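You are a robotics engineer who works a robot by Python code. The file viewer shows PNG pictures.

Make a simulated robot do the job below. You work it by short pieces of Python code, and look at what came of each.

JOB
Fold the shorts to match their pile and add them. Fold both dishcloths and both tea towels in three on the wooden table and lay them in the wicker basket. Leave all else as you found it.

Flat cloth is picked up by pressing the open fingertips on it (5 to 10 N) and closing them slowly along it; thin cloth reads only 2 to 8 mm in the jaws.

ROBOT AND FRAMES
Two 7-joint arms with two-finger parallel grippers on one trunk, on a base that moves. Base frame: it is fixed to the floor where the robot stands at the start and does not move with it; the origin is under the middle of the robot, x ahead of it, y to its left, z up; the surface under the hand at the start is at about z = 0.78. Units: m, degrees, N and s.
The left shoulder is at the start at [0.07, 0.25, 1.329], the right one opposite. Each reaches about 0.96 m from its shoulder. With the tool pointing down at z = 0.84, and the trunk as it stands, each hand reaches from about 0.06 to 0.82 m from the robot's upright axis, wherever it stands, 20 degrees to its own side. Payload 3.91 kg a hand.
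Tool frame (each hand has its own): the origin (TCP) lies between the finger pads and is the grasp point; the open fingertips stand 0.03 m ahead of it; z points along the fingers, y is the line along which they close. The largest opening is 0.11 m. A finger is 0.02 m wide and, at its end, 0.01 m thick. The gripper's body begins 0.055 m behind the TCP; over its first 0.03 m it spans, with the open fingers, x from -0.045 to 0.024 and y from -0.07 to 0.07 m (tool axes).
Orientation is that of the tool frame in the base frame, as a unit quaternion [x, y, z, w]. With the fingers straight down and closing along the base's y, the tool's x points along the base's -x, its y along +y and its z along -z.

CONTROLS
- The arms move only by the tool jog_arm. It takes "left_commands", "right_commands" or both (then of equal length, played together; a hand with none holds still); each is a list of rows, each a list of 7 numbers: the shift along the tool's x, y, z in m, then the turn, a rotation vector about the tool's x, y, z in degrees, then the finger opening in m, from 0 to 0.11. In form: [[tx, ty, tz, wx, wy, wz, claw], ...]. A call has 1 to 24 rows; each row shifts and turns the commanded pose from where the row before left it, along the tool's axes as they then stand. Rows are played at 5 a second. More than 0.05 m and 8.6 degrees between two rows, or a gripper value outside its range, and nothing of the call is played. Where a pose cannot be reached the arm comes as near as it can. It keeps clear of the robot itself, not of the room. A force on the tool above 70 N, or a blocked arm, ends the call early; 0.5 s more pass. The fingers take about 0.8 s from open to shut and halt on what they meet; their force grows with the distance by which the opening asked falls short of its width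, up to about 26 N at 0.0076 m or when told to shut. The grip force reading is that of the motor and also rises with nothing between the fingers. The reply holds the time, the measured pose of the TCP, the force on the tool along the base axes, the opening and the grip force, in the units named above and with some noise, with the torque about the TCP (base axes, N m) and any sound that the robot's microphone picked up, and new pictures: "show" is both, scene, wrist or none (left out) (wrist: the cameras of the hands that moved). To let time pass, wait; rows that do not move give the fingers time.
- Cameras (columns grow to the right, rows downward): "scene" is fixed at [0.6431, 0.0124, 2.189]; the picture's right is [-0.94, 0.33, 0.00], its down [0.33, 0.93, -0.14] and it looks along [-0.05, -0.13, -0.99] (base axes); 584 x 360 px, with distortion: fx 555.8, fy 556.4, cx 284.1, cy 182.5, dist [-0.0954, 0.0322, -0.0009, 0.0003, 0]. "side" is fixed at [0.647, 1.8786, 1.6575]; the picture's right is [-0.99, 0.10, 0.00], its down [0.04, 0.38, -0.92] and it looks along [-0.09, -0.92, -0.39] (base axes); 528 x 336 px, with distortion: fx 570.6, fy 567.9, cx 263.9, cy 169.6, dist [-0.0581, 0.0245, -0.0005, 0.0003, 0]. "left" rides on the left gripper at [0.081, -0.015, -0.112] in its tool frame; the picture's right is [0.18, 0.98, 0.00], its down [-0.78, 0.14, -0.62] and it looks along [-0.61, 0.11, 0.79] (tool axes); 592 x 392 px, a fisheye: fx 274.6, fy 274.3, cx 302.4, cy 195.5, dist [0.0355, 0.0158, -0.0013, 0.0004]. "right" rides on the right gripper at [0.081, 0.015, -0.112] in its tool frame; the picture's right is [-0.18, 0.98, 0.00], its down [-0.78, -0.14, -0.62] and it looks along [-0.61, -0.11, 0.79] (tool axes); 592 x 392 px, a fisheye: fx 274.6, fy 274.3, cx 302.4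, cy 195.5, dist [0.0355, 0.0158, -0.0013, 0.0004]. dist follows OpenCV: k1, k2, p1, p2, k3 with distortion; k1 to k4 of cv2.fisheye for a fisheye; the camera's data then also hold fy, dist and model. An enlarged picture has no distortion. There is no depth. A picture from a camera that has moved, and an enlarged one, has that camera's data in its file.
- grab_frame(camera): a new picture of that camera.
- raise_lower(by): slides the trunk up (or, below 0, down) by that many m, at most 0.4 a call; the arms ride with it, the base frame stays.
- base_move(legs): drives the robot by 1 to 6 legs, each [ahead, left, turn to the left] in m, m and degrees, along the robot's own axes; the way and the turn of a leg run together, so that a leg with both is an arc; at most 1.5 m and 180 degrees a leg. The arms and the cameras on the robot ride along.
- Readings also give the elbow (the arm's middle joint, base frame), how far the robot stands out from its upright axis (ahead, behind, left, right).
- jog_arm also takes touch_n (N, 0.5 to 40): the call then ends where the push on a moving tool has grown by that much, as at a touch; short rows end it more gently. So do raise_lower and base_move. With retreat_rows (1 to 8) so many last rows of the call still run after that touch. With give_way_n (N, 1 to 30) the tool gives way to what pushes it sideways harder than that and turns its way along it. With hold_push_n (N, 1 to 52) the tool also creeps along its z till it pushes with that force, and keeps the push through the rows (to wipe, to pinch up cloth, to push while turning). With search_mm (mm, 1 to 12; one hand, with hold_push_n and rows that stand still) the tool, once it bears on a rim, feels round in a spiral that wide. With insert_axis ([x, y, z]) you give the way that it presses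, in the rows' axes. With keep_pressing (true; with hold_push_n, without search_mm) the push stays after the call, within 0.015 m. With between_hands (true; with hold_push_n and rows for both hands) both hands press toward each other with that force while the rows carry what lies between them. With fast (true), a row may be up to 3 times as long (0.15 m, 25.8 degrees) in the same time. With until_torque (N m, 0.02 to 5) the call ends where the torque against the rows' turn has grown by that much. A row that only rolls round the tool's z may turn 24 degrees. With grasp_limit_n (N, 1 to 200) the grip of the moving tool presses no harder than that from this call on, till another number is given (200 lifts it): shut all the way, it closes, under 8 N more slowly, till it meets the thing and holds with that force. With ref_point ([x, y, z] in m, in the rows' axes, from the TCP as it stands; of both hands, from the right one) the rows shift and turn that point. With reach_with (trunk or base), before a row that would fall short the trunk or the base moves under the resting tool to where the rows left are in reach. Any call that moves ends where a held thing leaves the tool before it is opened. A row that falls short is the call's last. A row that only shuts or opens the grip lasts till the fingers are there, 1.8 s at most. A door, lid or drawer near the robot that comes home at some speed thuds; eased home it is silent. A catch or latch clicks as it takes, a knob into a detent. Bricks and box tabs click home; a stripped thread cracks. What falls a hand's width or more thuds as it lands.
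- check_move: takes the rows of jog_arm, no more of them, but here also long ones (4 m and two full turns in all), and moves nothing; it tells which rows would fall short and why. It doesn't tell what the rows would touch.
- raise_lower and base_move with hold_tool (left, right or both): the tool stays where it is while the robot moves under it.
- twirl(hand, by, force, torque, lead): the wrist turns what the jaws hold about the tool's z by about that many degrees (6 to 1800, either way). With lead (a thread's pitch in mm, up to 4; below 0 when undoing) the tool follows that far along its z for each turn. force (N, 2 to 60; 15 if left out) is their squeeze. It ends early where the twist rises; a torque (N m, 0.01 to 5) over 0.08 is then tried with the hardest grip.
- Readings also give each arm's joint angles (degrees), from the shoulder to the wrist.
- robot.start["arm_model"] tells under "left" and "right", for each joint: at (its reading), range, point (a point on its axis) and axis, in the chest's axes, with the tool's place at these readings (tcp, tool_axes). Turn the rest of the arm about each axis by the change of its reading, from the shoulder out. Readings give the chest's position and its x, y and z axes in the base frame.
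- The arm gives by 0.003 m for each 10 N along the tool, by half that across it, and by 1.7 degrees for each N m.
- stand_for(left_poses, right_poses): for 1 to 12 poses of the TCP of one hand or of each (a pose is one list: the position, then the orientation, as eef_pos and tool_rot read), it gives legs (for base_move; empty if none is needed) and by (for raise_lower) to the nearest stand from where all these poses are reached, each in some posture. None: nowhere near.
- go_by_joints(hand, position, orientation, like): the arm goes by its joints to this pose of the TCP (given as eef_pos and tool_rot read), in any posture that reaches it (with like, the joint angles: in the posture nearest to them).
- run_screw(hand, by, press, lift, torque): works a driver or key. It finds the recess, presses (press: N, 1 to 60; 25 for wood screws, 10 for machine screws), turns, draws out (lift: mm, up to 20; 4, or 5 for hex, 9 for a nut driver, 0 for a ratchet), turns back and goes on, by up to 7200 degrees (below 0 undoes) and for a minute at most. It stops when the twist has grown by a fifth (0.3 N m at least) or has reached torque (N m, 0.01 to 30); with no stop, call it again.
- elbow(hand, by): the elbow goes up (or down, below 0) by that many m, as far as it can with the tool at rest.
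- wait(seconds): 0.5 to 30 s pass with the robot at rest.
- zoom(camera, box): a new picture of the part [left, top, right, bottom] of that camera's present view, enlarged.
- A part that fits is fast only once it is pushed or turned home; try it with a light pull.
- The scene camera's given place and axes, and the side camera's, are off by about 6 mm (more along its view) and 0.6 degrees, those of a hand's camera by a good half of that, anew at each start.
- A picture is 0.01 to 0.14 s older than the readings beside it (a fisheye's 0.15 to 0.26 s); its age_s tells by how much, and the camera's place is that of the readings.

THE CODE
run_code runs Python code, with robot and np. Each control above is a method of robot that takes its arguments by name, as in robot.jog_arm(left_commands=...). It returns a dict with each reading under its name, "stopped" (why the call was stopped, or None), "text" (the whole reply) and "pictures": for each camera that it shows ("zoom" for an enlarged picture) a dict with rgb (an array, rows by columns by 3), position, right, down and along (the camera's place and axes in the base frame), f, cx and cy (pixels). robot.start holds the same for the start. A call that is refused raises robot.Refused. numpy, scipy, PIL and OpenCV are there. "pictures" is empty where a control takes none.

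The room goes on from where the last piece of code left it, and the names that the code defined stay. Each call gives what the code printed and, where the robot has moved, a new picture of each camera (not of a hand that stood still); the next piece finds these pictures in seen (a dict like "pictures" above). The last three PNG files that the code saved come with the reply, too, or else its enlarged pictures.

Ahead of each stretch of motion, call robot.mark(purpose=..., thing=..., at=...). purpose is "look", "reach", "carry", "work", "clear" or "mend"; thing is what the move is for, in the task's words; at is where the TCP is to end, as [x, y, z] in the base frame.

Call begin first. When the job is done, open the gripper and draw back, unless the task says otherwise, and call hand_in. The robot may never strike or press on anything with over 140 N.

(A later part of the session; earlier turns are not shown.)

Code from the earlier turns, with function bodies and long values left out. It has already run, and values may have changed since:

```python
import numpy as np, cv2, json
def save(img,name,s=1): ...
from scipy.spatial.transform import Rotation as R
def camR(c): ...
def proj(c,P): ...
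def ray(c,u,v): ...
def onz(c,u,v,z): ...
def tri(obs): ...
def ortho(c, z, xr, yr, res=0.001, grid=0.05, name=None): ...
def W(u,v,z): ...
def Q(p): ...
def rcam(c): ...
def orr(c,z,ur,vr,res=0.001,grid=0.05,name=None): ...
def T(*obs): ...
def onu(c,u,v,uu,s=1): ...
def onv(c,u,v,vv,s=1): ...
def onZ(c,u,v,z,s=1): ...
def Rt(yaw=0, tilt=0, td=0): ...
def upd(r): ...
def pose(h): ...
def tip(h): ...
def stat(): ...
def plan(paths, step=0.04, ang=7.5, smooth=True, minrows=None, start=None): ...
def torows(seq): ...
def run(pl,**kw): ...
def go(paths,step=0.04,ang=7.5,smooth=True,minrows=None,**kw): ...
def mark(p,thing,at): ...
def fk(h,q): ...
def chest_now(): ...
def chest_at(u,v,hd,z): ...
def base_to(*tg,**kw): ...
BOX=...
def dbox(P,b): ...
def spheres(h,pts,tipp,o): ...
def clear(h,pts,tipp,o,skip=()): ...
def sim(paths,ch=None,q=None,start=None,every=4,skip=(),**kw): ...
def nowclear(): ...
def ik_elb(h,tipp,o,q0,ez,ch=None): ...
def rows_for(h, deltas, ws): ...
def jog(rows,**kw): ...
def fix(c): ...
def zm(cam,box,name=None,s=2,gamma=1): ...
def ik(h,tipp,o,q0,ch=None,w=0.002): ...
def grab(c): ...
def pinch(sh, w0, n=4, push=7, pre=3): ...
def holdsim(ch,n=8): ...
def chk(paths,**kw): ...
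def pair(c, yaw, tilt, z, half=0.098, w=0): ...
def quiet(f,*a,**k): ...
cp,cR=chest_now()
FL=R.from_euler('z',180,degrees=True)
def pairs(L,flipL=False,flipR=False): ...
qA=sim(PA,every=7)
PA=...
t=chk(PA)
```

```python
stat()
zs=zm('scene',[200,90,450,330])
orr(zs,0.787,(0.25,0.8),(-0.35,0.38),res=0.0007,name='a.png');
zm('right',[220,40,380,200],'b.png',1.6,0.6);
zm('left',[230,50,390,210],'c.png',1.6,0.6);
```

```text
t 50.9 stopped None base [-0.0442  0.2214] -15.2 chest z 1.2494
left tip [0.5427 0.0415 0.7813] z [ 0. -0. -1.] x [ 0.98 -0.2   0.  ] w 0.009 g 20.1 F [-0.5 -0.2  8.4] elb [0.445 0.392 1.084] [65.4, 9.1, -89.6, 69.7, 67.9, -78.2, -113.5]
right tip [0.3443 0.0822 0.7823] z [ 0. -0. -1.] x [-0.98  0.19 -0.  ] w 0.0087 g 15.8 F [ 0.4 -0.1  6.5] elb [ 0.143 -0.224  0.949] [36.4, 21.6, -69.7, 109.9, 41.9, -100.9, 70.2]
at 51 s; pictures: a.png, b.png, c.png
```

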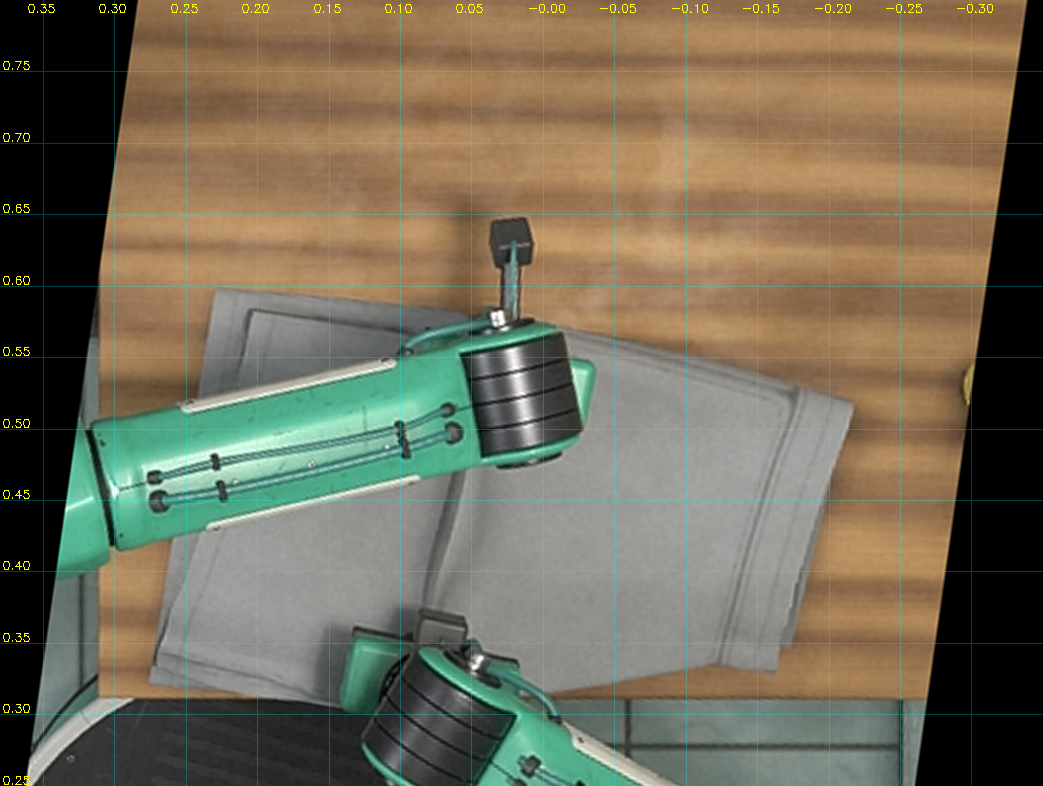

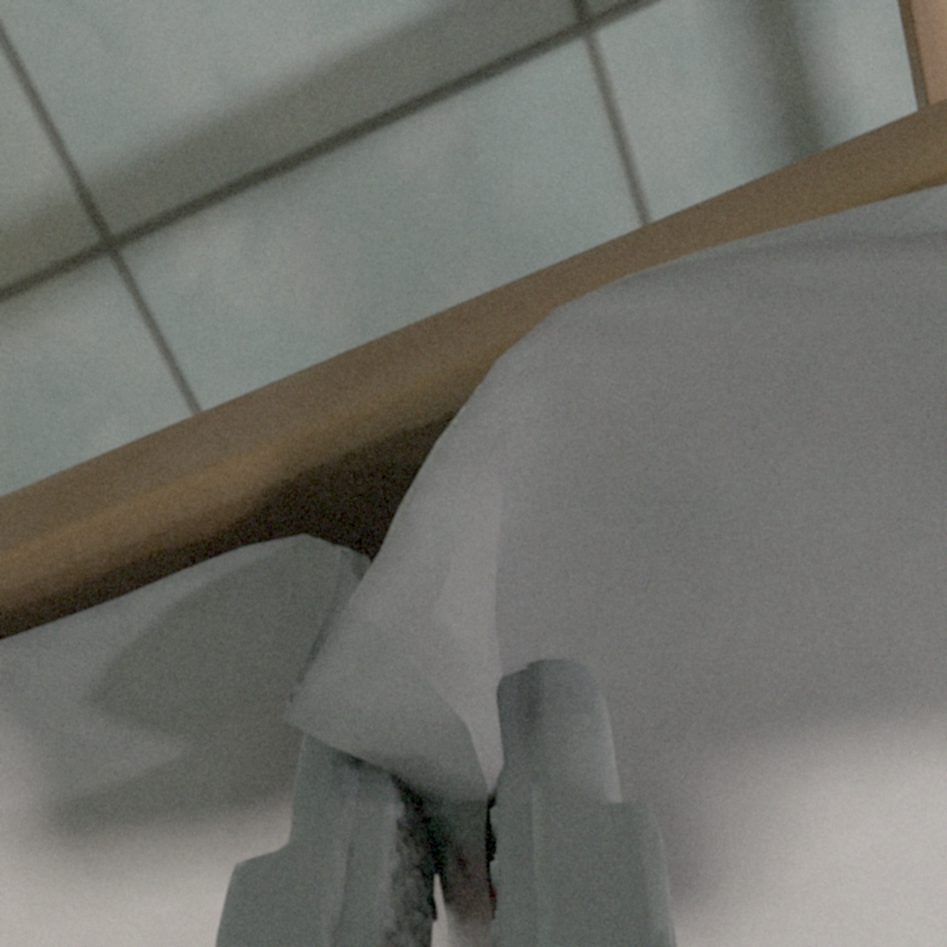

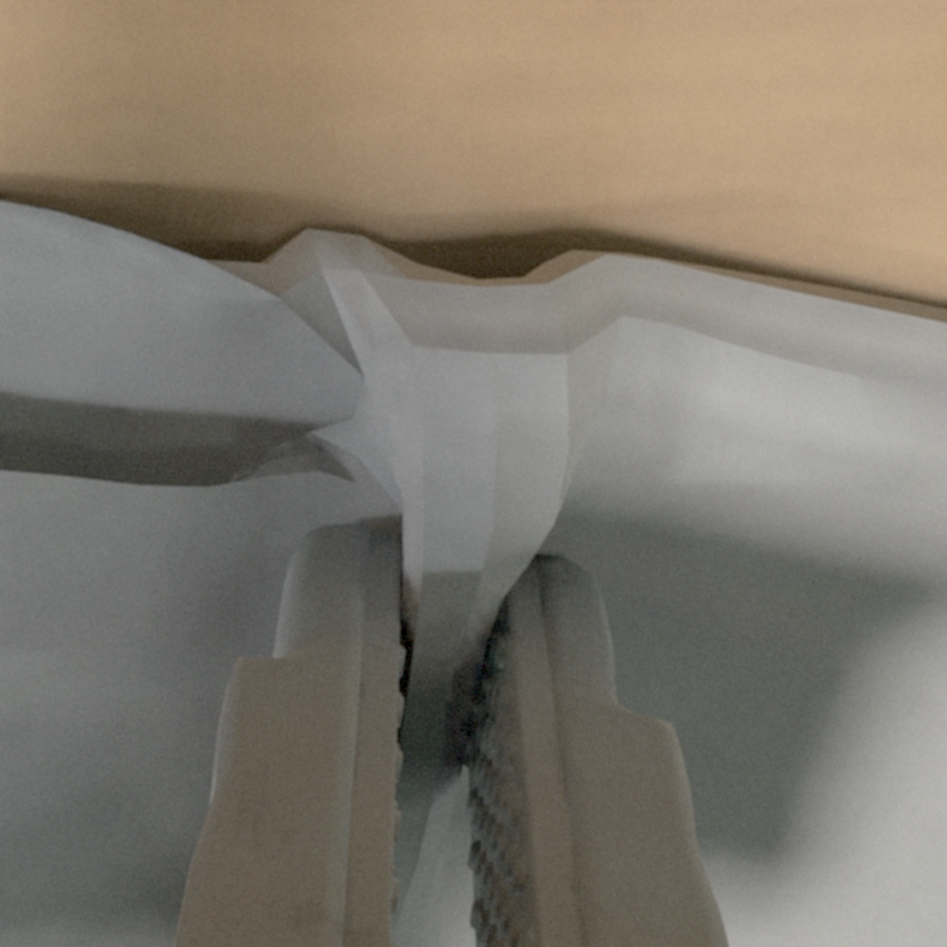

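```python
mark('work','shorts',(0.543,0.042,1.01))
r=upd(robot.raise_lower(by=0.07)); stat()
zm('side',[200,110,330,225],'a.png',2,0.8);
zm('right',[120,0,500,260],'b.png',1.6,0.6);
```

```text
t 52.6 stopped None base [-0.0443  0.2214] -15.2 chest z 1.3194
left tip [0.5429 0.0416 0.8474] z [-0. -0. -1.] x [ 0.98 -0.19  0.  ] w 0.0087 g 20.0 F [-0.9 -0.1 -0.3] elb [0.444 0.393 1.152] [65.1, 9.1, -89.6, 69.6, 67.8, -78.1, -113.5]
right tip [0.3439 0.0808 0.8483] z [-0. -0. -1.] x [-0.98  0.19  0.  ] w 0.0083 g 14.5 F [ 0.5 -0.1 -1.2] elb [ 0.14  -0.224  1.018] [36.0, 21.8, -69.8, 109.9, 41.6, -100.7, 70.0]
at 53 s; pictures: scene, right, left, side, a.png, b.png
```

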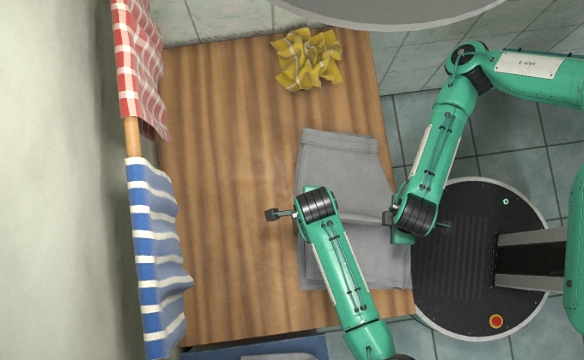

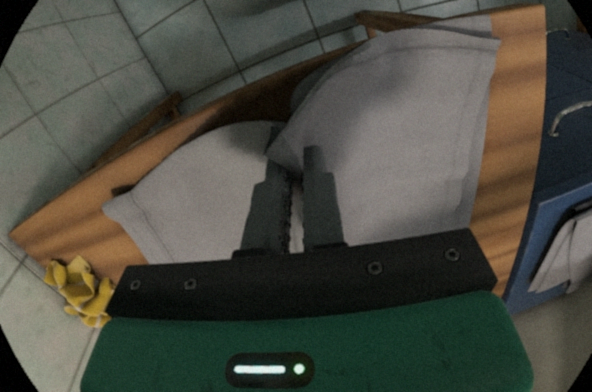

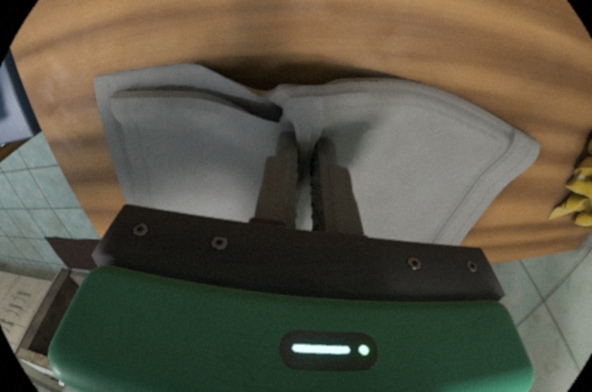

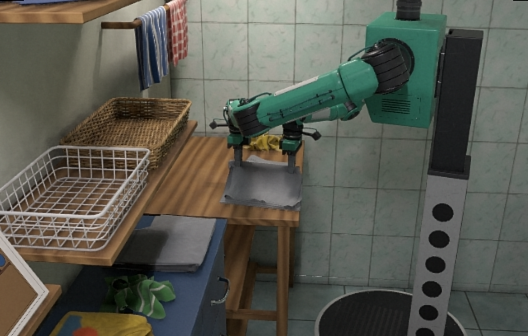

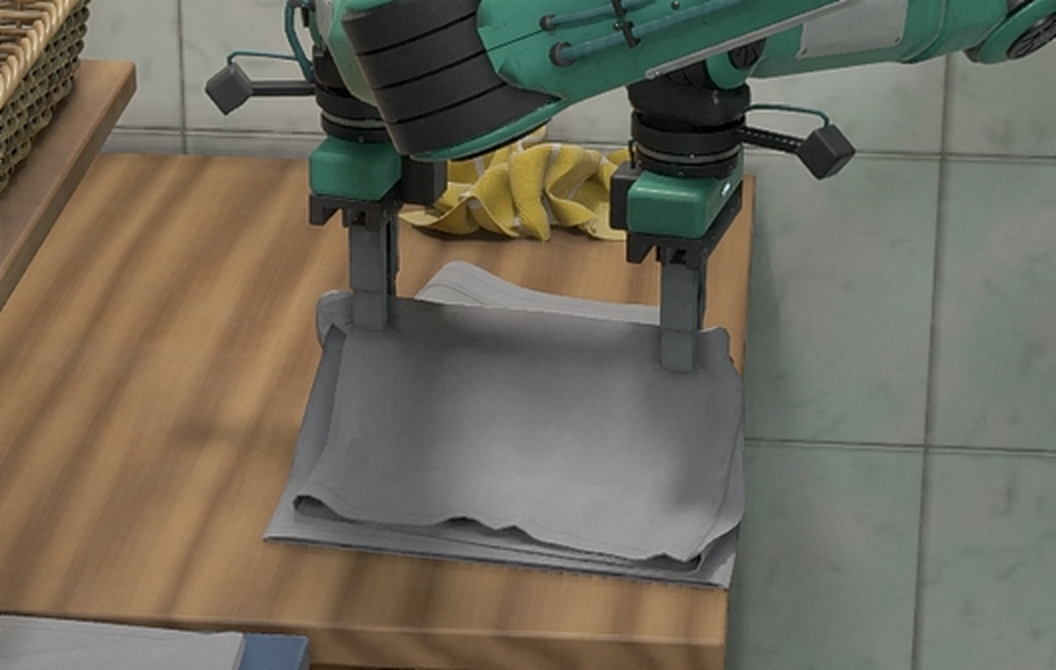

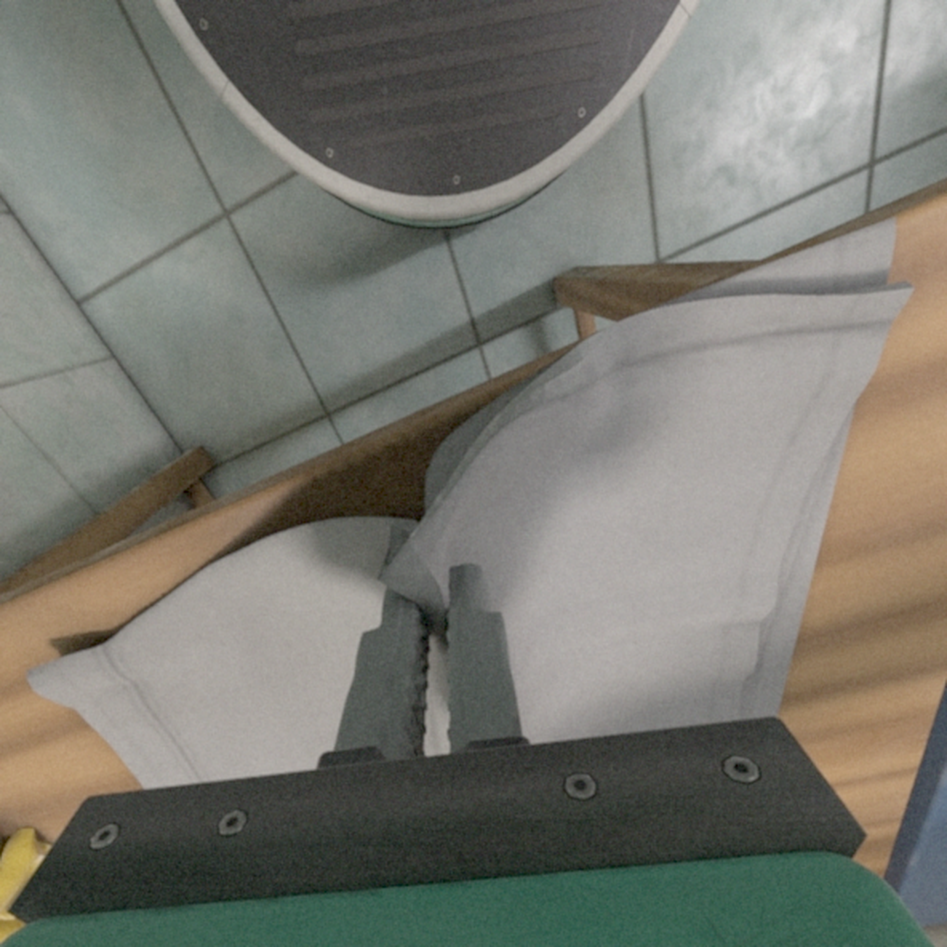

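```python
mark('carry','shorts',(0.48,0.18,1.06))
r=upd(robot.raise_lower(by=0.13))
HALF=np.linalg.norm(tip('left')-tip('right'))/2; print(HALF)
def pairs(L,flipL=False,flipR=False,half=None): 
    x=[pair(*a[:4],half=half or HALF,w=(a[4] if len(a)>4 else 0)) for a in L]
    f=lambda a,fl:(a[0],a[1]*FL if fl else a[1],a[2])
    return {'left':[f(a[0],flipL) for a in x],'right':[f(a[1],flipR) for a in x]}
PB=pairs([((0.445,0.07),0,0,1.035),((0.45,0.085),45,6,1.045),((0.46,0.085),75,40,1.045)],True)
sim(PB,every=30); t=chk(PB); print(t)
if 'every row' in t and not r['stopped']:
    go(PB,ang=7); stat(); nowclear()
    zm('side',[170,70,330,200],'a.png',2,0.8);
```

```text
0.10155267888754659
l 0 [0.54 0.04 0.98] e0.000 elb [0.45 0.39 1.28] [  65    9  -90   69   68  -78 -114] (0.114, 'baskets', 'fore')
l 16 [0.49 0.18 1.04] e0.000 elb [0.38 0.59 1.22] [ 47  36 -83 120  11 -86  -7] (0.176, 'baskets', 'elbow')
left worst (0.089, 'baskets', 'cam', 9)
r 0 [0.34 0.08 0.98] e0.000 elb [ 0.14 -0.23  1.15] [  37   22  -70  109   42 -100   70] (0.173, 'swall', 'elbow')
r 16 [ 0.43 -0.01  1.04] e0.000 elb [ 0.18 -0.32  1.28] [ 61  35 -98 120  16 -83   5] (0.076, 'swall', 'elbow')
right worst (0.076, 'swall', 'elbow', 16)
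every row is in reach
t 59.9 stopped None base [-0.0442  0.2214] -15.2 chest z 1.4495
left tip [0.4859 0.1835 1.0464] z [ 0.62 -0.17 -0.77] x [0.26 0.97 0.  ] w 0.0074 g 16.5 F [-0.8 -0.9 -1.2] elb [0.382 0.59  1.225] [47.7, 35.8, -84.0, 120.9, 11.0, -86.0, -5.7]
right tip [ 0.4341 -0.0129  1.0456] z [ 0.62 -0.16 -0.77] x [-0.26 -0.97 -0.01] w 0.0074 g 12.4 F [ 0.5 -0.1 -1.4] elb [ 0.169 -0.321  1.264] [56.8, 35.7, -94.0, 120.6, 14.4, -83.9, 2.0]
left [(0.174, 'baskets', 'elbow'), (0.178, 'shelf', 'body')]
right [(0.077, 'swall', 'elbow'), (0.287, 'table', 'body')]
at 60 s; pictures: scene, right, left, side, a.png
```

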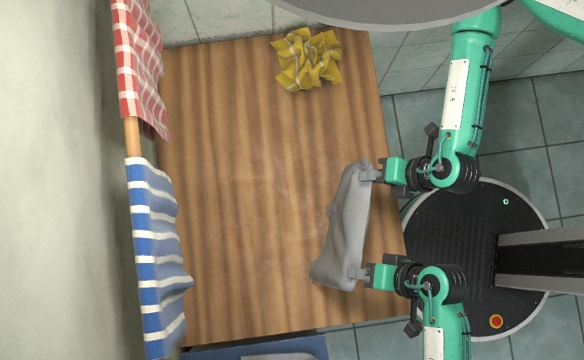

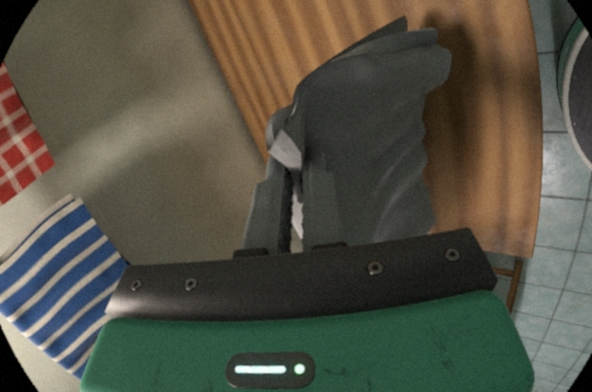

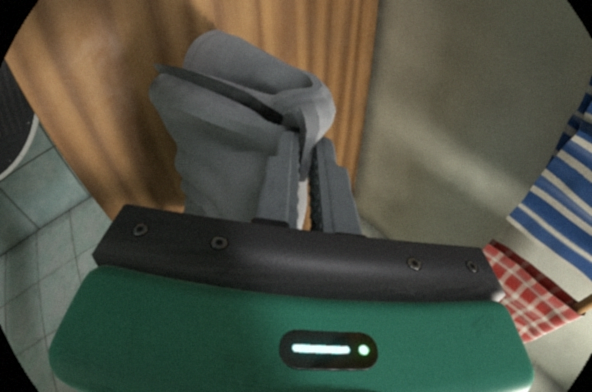

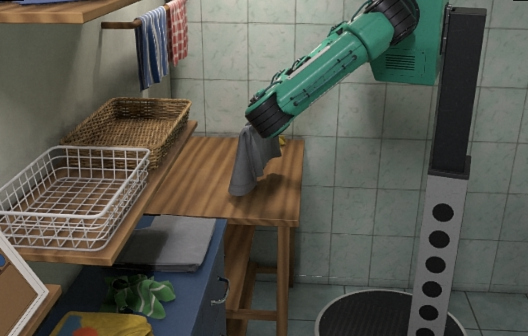

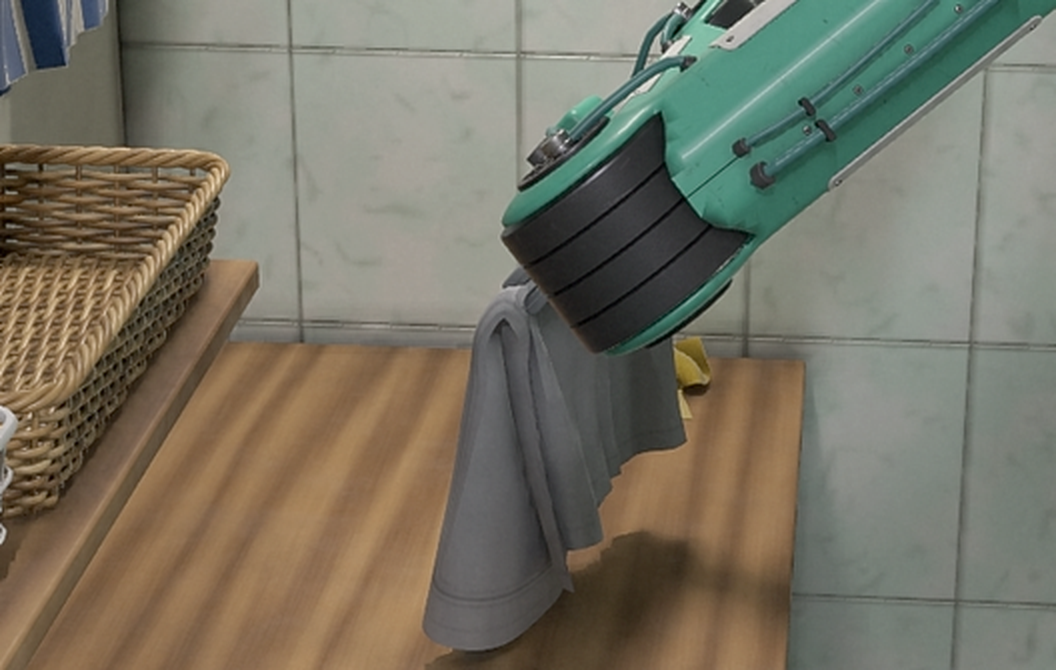

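```python
mark('carry','shorts',(0.50,0.63,1.07))
r=base_to((-0.02,0.53,0)); stat(); nowclear()
zm('side',[90,130,330,300],'a.png',2,0.8);
PC0=pairs([((0.53,0.525),90,85,1.03)],True)
q=sim(PC0,every=10)
cp,cR=chest_now(); ch=(cp+[0,0,-0.17],cR); st={h:PC0[h][-1] for h in PC0}
for h in q:
    for dz in np.linspace(0,-0.17,9): q[h],e,pts=ik(h,st[h][0],st[h][1],q[h],(cp+[0,0,dz],cR))
PC=pairs([((0.64,0.525),90,92,1.014),((0.865,0.525),90,95,1.016),((0.825,0.525),90,95,1.01),((0.59,0.525),90,70,0.828),((0.51,0.525),90,70,0.85)],True)
sim(PC,q=q,start=st,ch=ch,every=3);
```

```text
[[-0.01691228800600738, 0.3099515752434515, 15.200000000000001]] None
t 62.9 stopped None base [-0.0222  0.5282] -0.1 chest z 1.4493
left tip [0.5011 0.6292 1.0461] z [ 0.64 -0.   -0.76] x [ 0.  1. -0.] w 0.0073 g 16.2 F [-0.7 -0.7 -1.2] elb [0.296 0.996 1.225] [47.6, 36.0, -84.0, 121.0, 10.7, -85.8, -5.6]
right tip [0.5011 0.4261 1.0454] z [ 0.64 -0.   -0.77] x [-0. -1. -0.] w 0.0074 g 12.6 F [ 1.3  0.1 -1.1] elb [0.323 0.06  1.264] [56.8, 35.6, -94.0, 120.6, 14.6, -84.2, 2.1]
left [(0.121, 'baskets', 'body'), (0.126, 'shelf', 'body')]
right [(0.12, 'baskets', 'body'), (0.125, 'shelf', 'body')]
l 0 [0.5  0.63 1.05] e0.000 elb [0.3  1.   1.22] [ 48  36 -84 120  11 -85  -6] (0.121, 'baskets', 'body')
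l 7 [0.53 0.63 1.03] e0.000 elb [0.27 0.97 1.18] [ 39  32 -97 105 -50 -83  17] (0.168, 'shelf', 'body')
left worst (0.121, 'baskets', 'body', 0)
r 0 [0.5  0.43 1.05] e0.000 elb [0.33 0.06 1.26] [ 57  36 -94 120  15 -84   2] (0.12, 'baskets', 'body')
r 7 [0.53 0.42 1.03] e0.000 elb [0.3  0.09 1.21] [  47   31 -108  105  -45  -88   23] (0.168, 'shelf', 'body')
right worst (0.12, 'baskets', 'body', 0)
l 0 [0.53 0.63 1.03] e0.000 elb [0.3  1.   1.06] [ 49  36 -90 127 -36 -91   0] (0.168, 'shelf', 'body')
l 3 [0.64 0.63 1.01] e0.000 elb [0.32 0.98 1.07] [ 53  33 -89 108 -40 -78   9] (0.068, 'shelf', 'body')
l 6 [0.78 0.63 1.02] e0.000 elb [0.37 0.93 1.09] [ 59  25 -86  83 -38 -62  16] (0.012, 'shelf', 'body')
l 9 [0.86 0.63 1.02] e0.000 elb [0.39 0.88 1.1 ] [ 63  17 -86  62 -42 -51  24] (0.013, 'shelf', 'body')
l 12 [0.8  0.63 1.  ] e0.000 elb [0.37 0.92 1.09] [ 59  23 -86  78 -37 -59  18] (0.025, 'shelf', 'body')
l 15 [0.71 0.63 0.91] e0.000 elb [0.34 0.94 1.06] [ 52  27 -89  88 -33 -65  14] (0.076, 'cab', 'body')
l 18 [0.62 0.63 0.84] e0.000 elb [0.3  0.96 1.03] [ 45  30 -92  96 -31 -70  14] (0.026, 'cab', 'body')
l 21 [0.54 0.63 0.84] e0.000 elb [0.27 0.98 1.02] [ 41  33 -94 108 -32 -79  11] (0.095, 'handles', 'body')
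l 22 [0.51 0.63 0.85] e0.000 elb [0.27 0.98 1.02] [ 40  34 -95 112 -33 -83  10] (0.122, 'handles', 'body')
left worst (0.011, 'shelf', 'body', 5)
r 0 [0.53 0.42 1.03] e0.000 elb [0.33 0.06 1.1 ] [  59   36 -100  127  -32  -94    7] (0.168, 'shelf', 'body')
r 3 [0.64 0.42 1.01] e0.000 elb [0.35 0.08 1.11] [ 61  33 -99 108 -36 -82  15] (0.068, 'shelf', 'body')
r 6 [0.78 0.42 1.02] e0.000 elb [0.38 0.12 1.13] [ 66  25 -96  83 -34 -65  22] (0.012, 'shelf', 'body')
r 9 [0.86 0.42 1.02] e0.000 elb [0.4  0.18 1.13] [ 68  17 -96  62 -37 -54  30] (0.013, 'shelf', 'body')
r 12 [0.8  0.42 1.  ] e0.000 elb [0.39 0.14 1.12] [ 66  23 -97  78 -33 -62  24] (0.025, 'shelf', 'body')
r 15 [0.71 0.42 0.91] e0.000 elb [0.36 0.11 1.09] [ 60  27 -99  89 -29 -68  21] (0.076, 'cab', 'body')
r 18 [0.62 0.42 0.84] e0.000 elb [0.33 0.1  1.06] [  53   29 -102   96  -27  -73   20] (0.026, 'cab', 'body')
r 21 [0.54 0.42 0.84] e0.000 elb [0.31 0.08 1.05] [  49   32 -104  108  -28  -82   18] (0.074, 'table', 'cam')
r 22 [0.51 0.42 0.85] e0.000 elb [0.3  0.07 1.05] [  49   33 -105  112  -29  -86   17] (0.086, 'table', 'cam')
right worst (0.011, 'shelf', 'body', 5)
at 63 s; pictures: scene, right, left, side, a.png
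```

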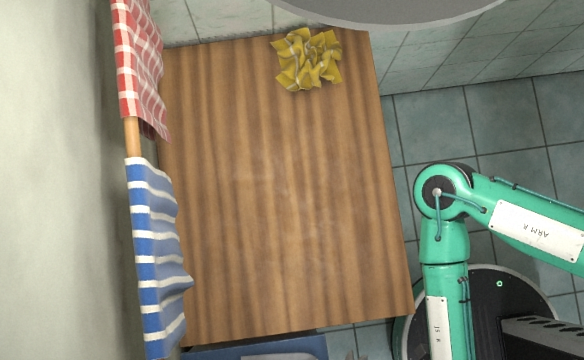

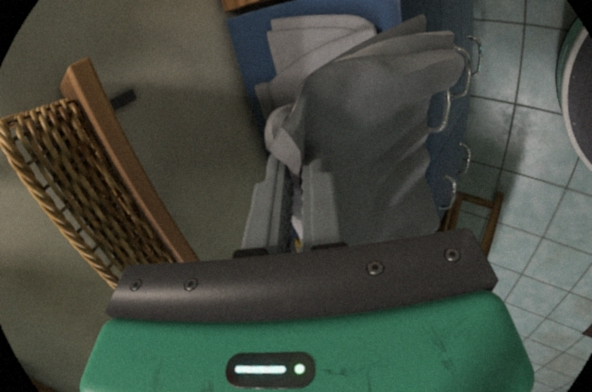

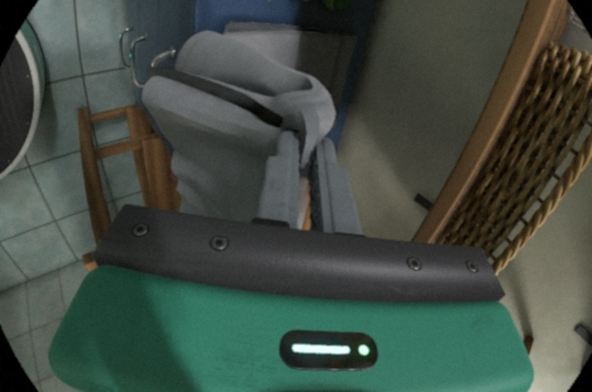

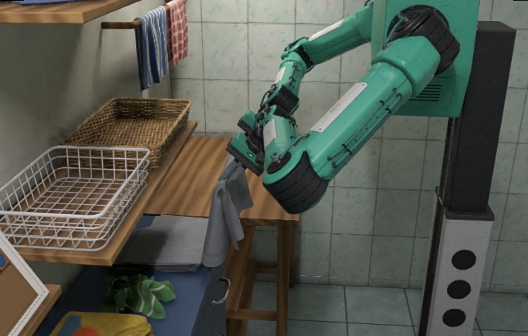

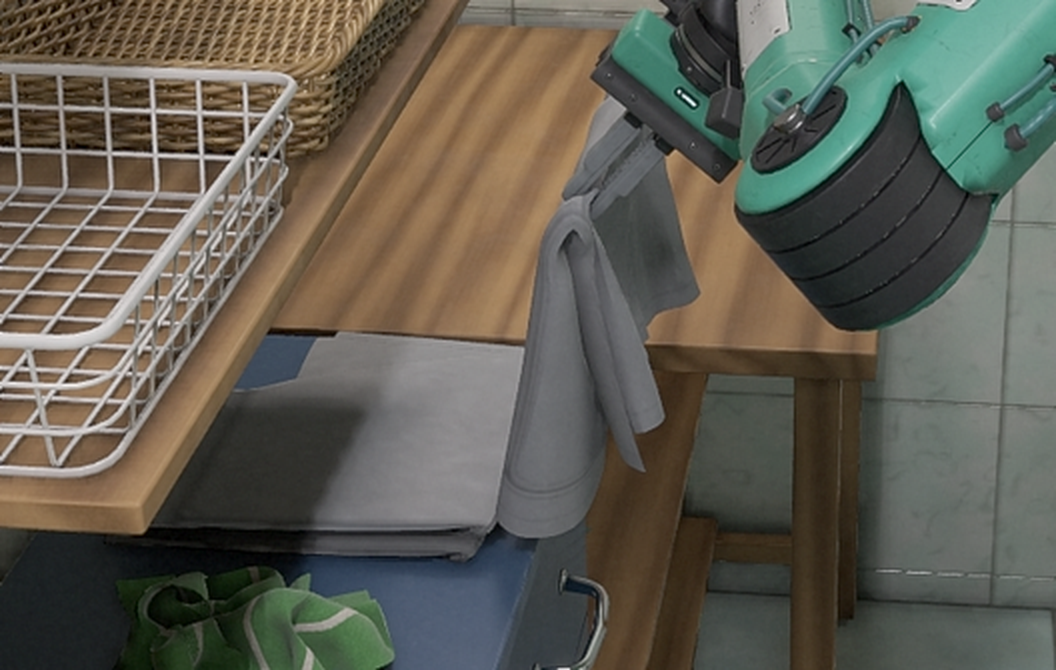

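```python
fl,fr=seen['left'],seen['right']
print('bracket tip',T((fl,418,199,1),(fr,133,94,1)))
zq=zm('side',[90,130,330,300]); print('waist end',onv(zq,545,537,0.65,2),'leg end',onv(zq,643,470,0.65,2))
mark('carry','shorts',(0.49,0.627,1.04))
PC0=pairs([((0.52,0.526),90,92,1.04)],True)
go(PC0,ang=7)
r=upd(robot.raise_lower(by=-0.18,hold_tool='both')); stat(); nowclear()
zm('side',[90,130,330,300],'a.png',2,0.8);
```

```text
bracket tip (array([0.9261, 0.3992, 1.0085]), array([0.0014, 0.0014]))
waist end [0.5349 0.65   0.8056] leg end [0.4644 0.65   0.8639]
t 70.7 stopped None base [-0.0223  0.5281] -0.1 chest z 1.2693
left tip [0.5205 0.6277 1.0415] z [ 1.   -0.    0.04] x [ 0.  1. -0.] w 0.0067 g 14.6 F [-1.  -1.2 -1.2] elb [0.293 0.998 1.045] [47.6, 36.4, -90.7, 127.8, -45.2, -91.7, -0.5]
right tip [0.5202 0.4238 1.0406] z [ 1.   -0.    0.04] x [-0. -1. -0.] w 0.0069 g 10.6 F [ 1.4  0.6 -0.7] elb [0.326 0.059 1.088] [58.0, 35.8, -101.7, 127.8, -41.0, -97.2, 6.3]
left [(0.186, 'shelf', 'body'), (0.187, 'baskets', 'body')]
right [(0.186, 'shelf', 'body'), (0.187, 'baskets', 'body')]
at 71 s; pictures: scene, right, left, side, a.png
```

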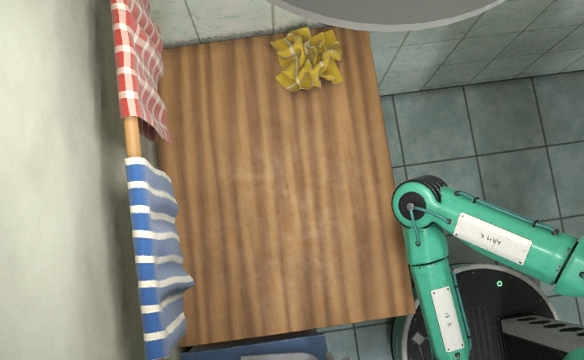

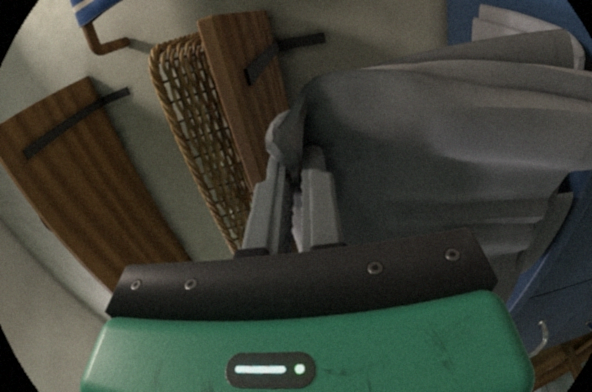

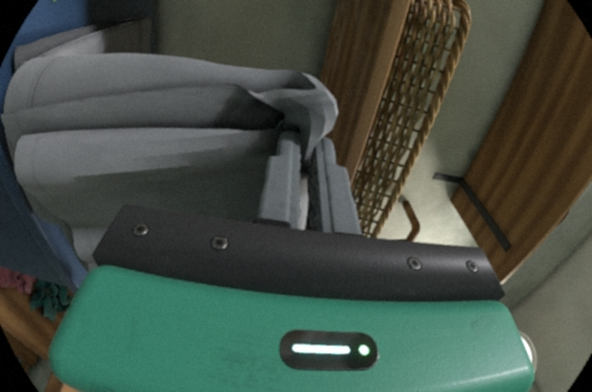

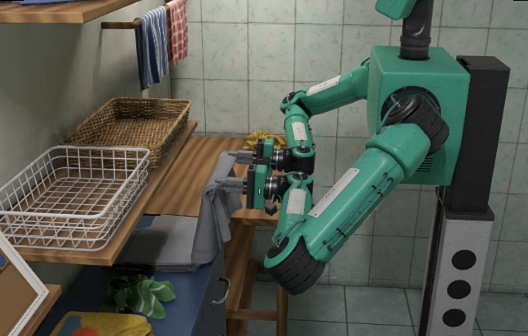

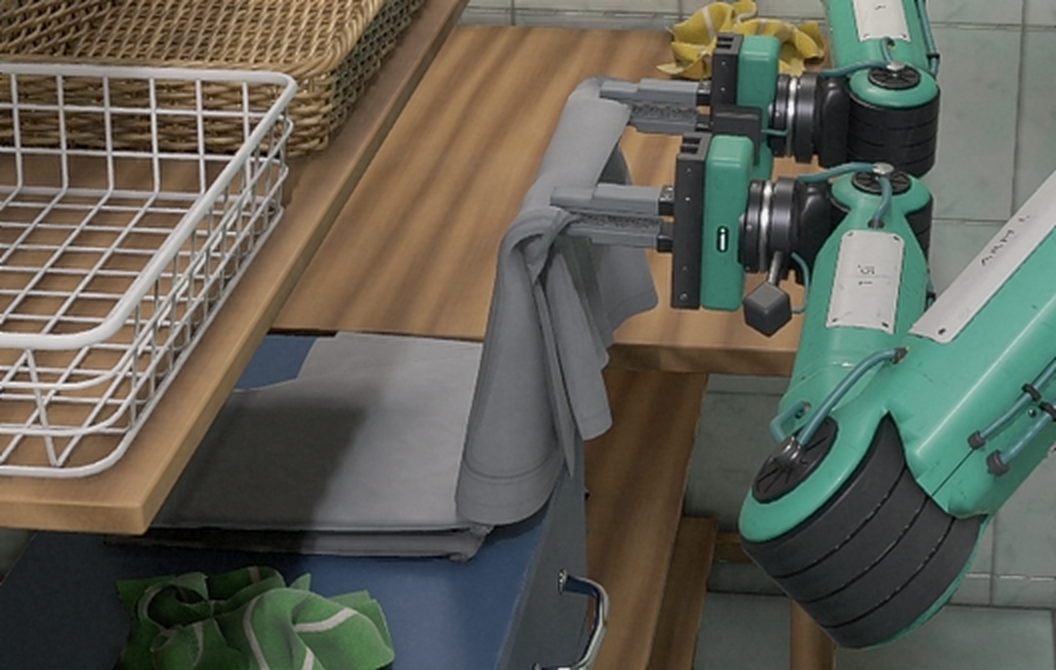

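```python
z1=zm('right',[170,0,350,130],'a.png',1.6,0.7)
z2=zm('left',[0,230,120,392],'b.png',1.8,0.6)
fr2=seen['right']
im=np.array(z1['rgb']).copy()
for zz,col in ((1.09,(255,0,0)),(1.1,(0,255,0)),(1.122,(0,0,255))):
    pts=proj(rcam(z1),[(0.625,0.6,zz),(0.625,0.325,zz),(0.92,0.325,zz)])
    cv2.polylines(im,[np.round(pts).astype(np.int32)],False,col,1)
save(255*(im/255.)**0.7,'a.png',1.8)
```

```text
at 73 s; pictures: b.png, a.png
```

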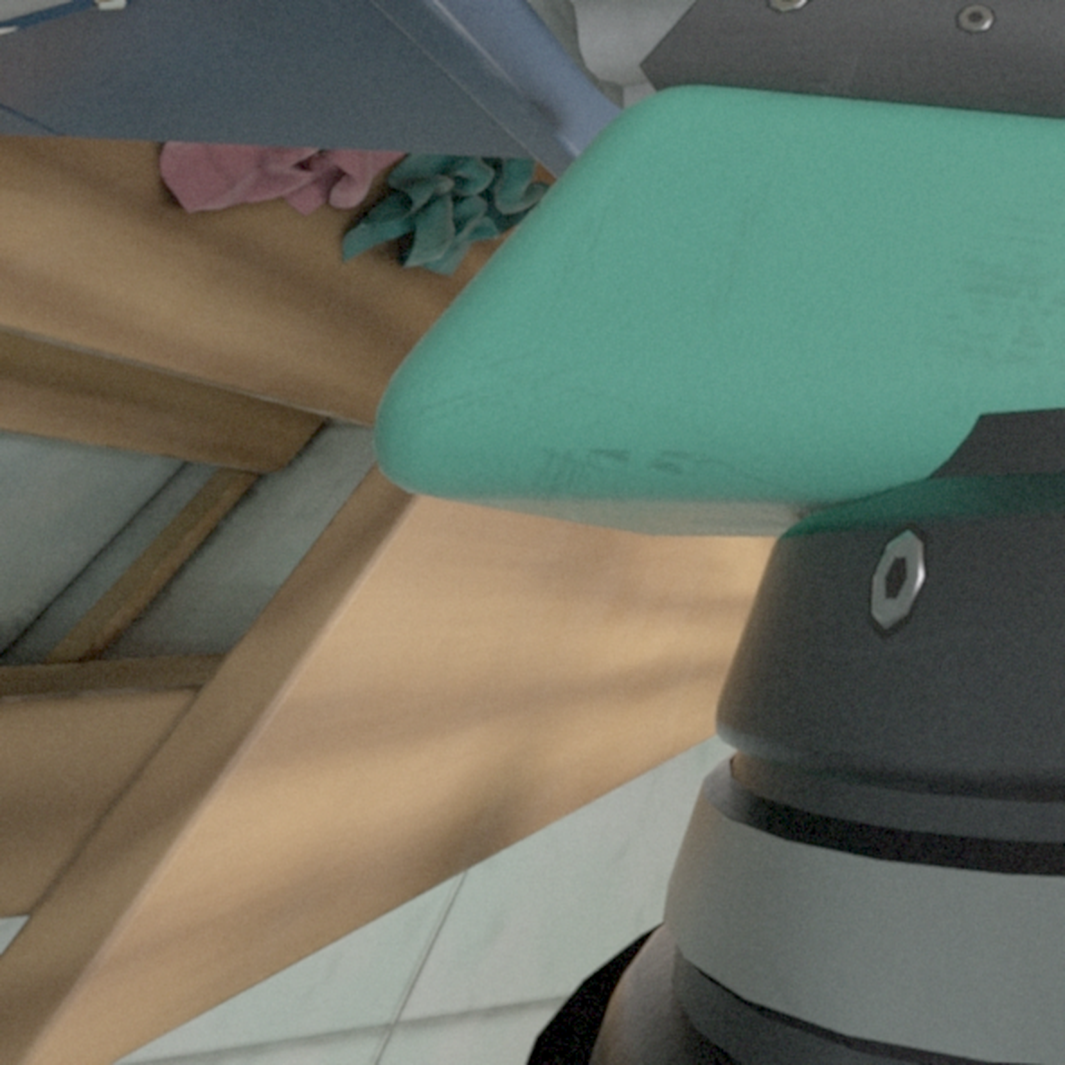

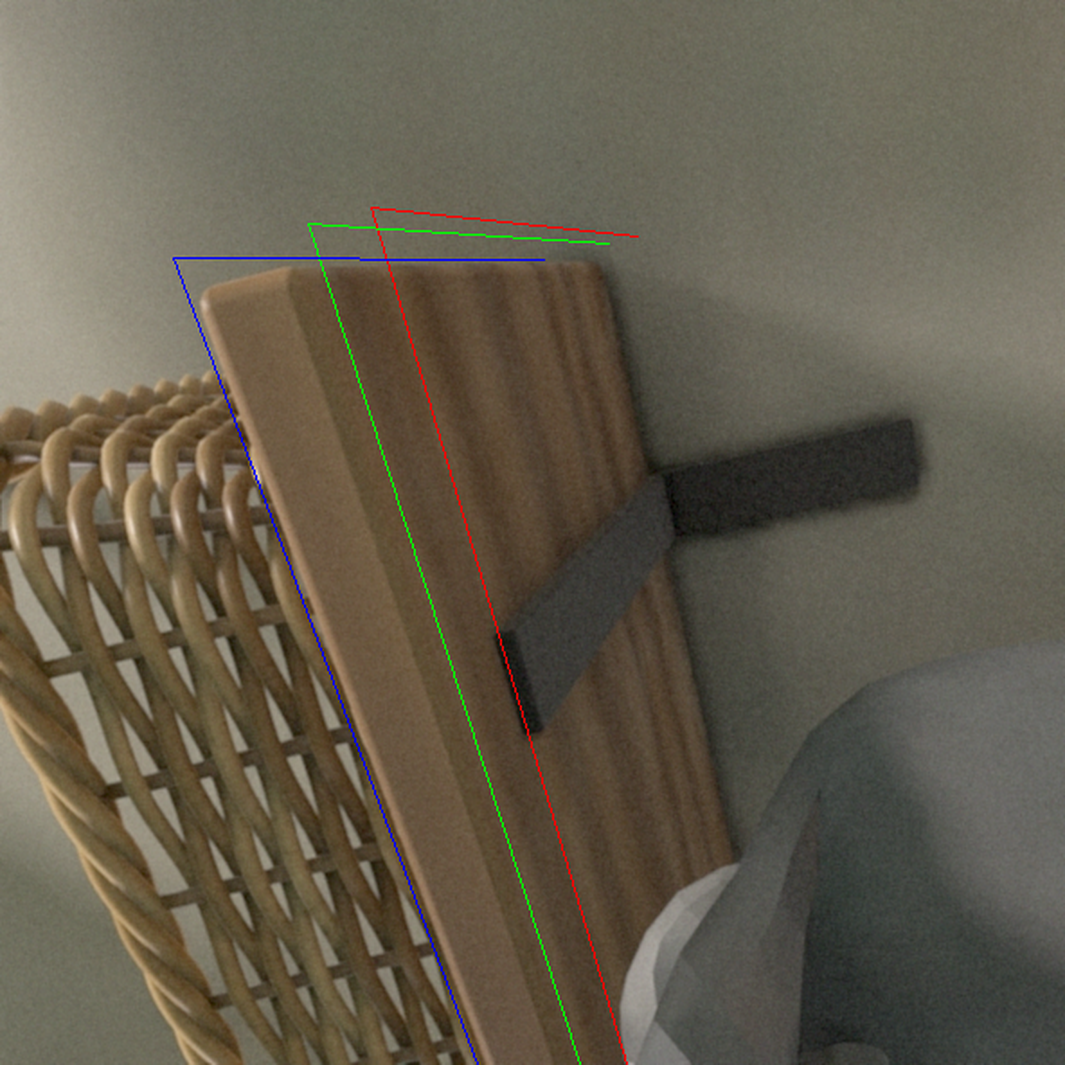

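```python
BOX['shelf']=((0.62,0.93),(0.322,1.14),(1.1,1.122))
PC=pairs([((0.62,0.526),90,95,1.032),((0.78,0.526),90,96,1.027),((0.855,0.526),90,96,1.027)],True)
sim(PC,every=4,step=0.03); t=chk(PC); print(t)
if 'every row' in t:
    mark('carry','shorts',(0.825,0.627,1.024))
    go(PC,step=[0.035,0.035,0.02]); stat(); nowclear()
    zm('left',[0,0,340,300],'a.png',1.6,0.6); zm('right',[270,0,592,300],'b.png',1.6,0.6);
```

```text
l 0 [0.52 0.63 1.04] e0.000 elb [0.29 1.   1.04] [ 48  36 -91 127 -45 -91   0] (0.186, 'shelf', 'body')
l 4 [0.62 0.63 1.03] e0.000 elb [0.32 0.99 1.06] [ 52  34 -88 112 -42 -80   7] (0.09, 'shelf', 'body')
l 8 [0.73 0.63 1.03] e0.000 elb [0.35 0.95 1.08] [ 57  29 -85  94 -40 -68  12] (0.01, 'shelf', 'body')
l 12 [0.83 0.63 1.03] e0.000 elb [0.38 0.9  1.09] [ 62  21 -84  73 -40 -56  19] (0.012, 'shelf', 'body')
l 13 [0.86 0.63 1.03] e0.000 elb [0.39 0.89 1.09] [ 63  19 -84  67 -41 -53  21] (0.012, 'shelf', 'body')
left worst (0.01, 'shelf', 'body', 8)
r 0 [0.52 0.42 1.04] e0.000 elb [0.33 0.06 1.09] [  58   36 -101  127  -41  -97    6] (0.186, 'shelf', 'body')
r 4 [0.62 0.42 1.03] e0.000 elb [0.34 0.07 1.1 ] [ 61  34 -99 112 -38 -85  13] (0.09, 'shelf', 'body')
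r 8 [0.73 0.42 1.03] e0.000 elb [0.37 0.1  1.12] [ 65  29 -96  94 -36 -72  19] (0.01, 'shelf', 'body')
r 12 [0.83 0.42 1.03] e0.000 elb [0.39 0.15 1.12] [ 68  21 -95  73 -35 -59  25] (0.012, 'shelf', 'body')
r 13 [0.86 0.42 1.03] e0.000 elb [0.4  0.17 1.13] [ 68  19 -95  67 -36 -56  27] (0.012, 'shelf', 'body')
right worst (0.01, 'shelf', 'body', 8)
every row is in reach
t 76.5 stopped None base [-0.0223  0.5281] -0.1 chest z 1.2689
left tip [0.8544 0.628  1.0255] z [0.99 0.   0.1 ] x [-0.01  1.    0.01] w 0.0066 g 14.0 F [-0.8 -0.7 -1. ] elb [0.387 0.892 1.094] [62.4, 19.7, -83.9, 68.7, -40.7, -53.7, 20.2]
right tip [0.8546 0.4252 1.0267] z [ 0.99 -0.    0.1 ] x [-0. -1. -0.] w 0.0067 g 10.7 F [ 1.2  0.6 -0.5] elb [0.399 0.162 1.127] [68.4, 19.5, -94.4, 68.4, -35.7, -56.9, 26.3]
left [(0.013, 'shelf', 'body'), (0.033, 'baskets', 'body')]
right [(0.012, 'shelf', 'body'), (0.032, 'baskets', 'body')]
at 77 s; pictures: scene, right, left, side, a.png, b.png
```

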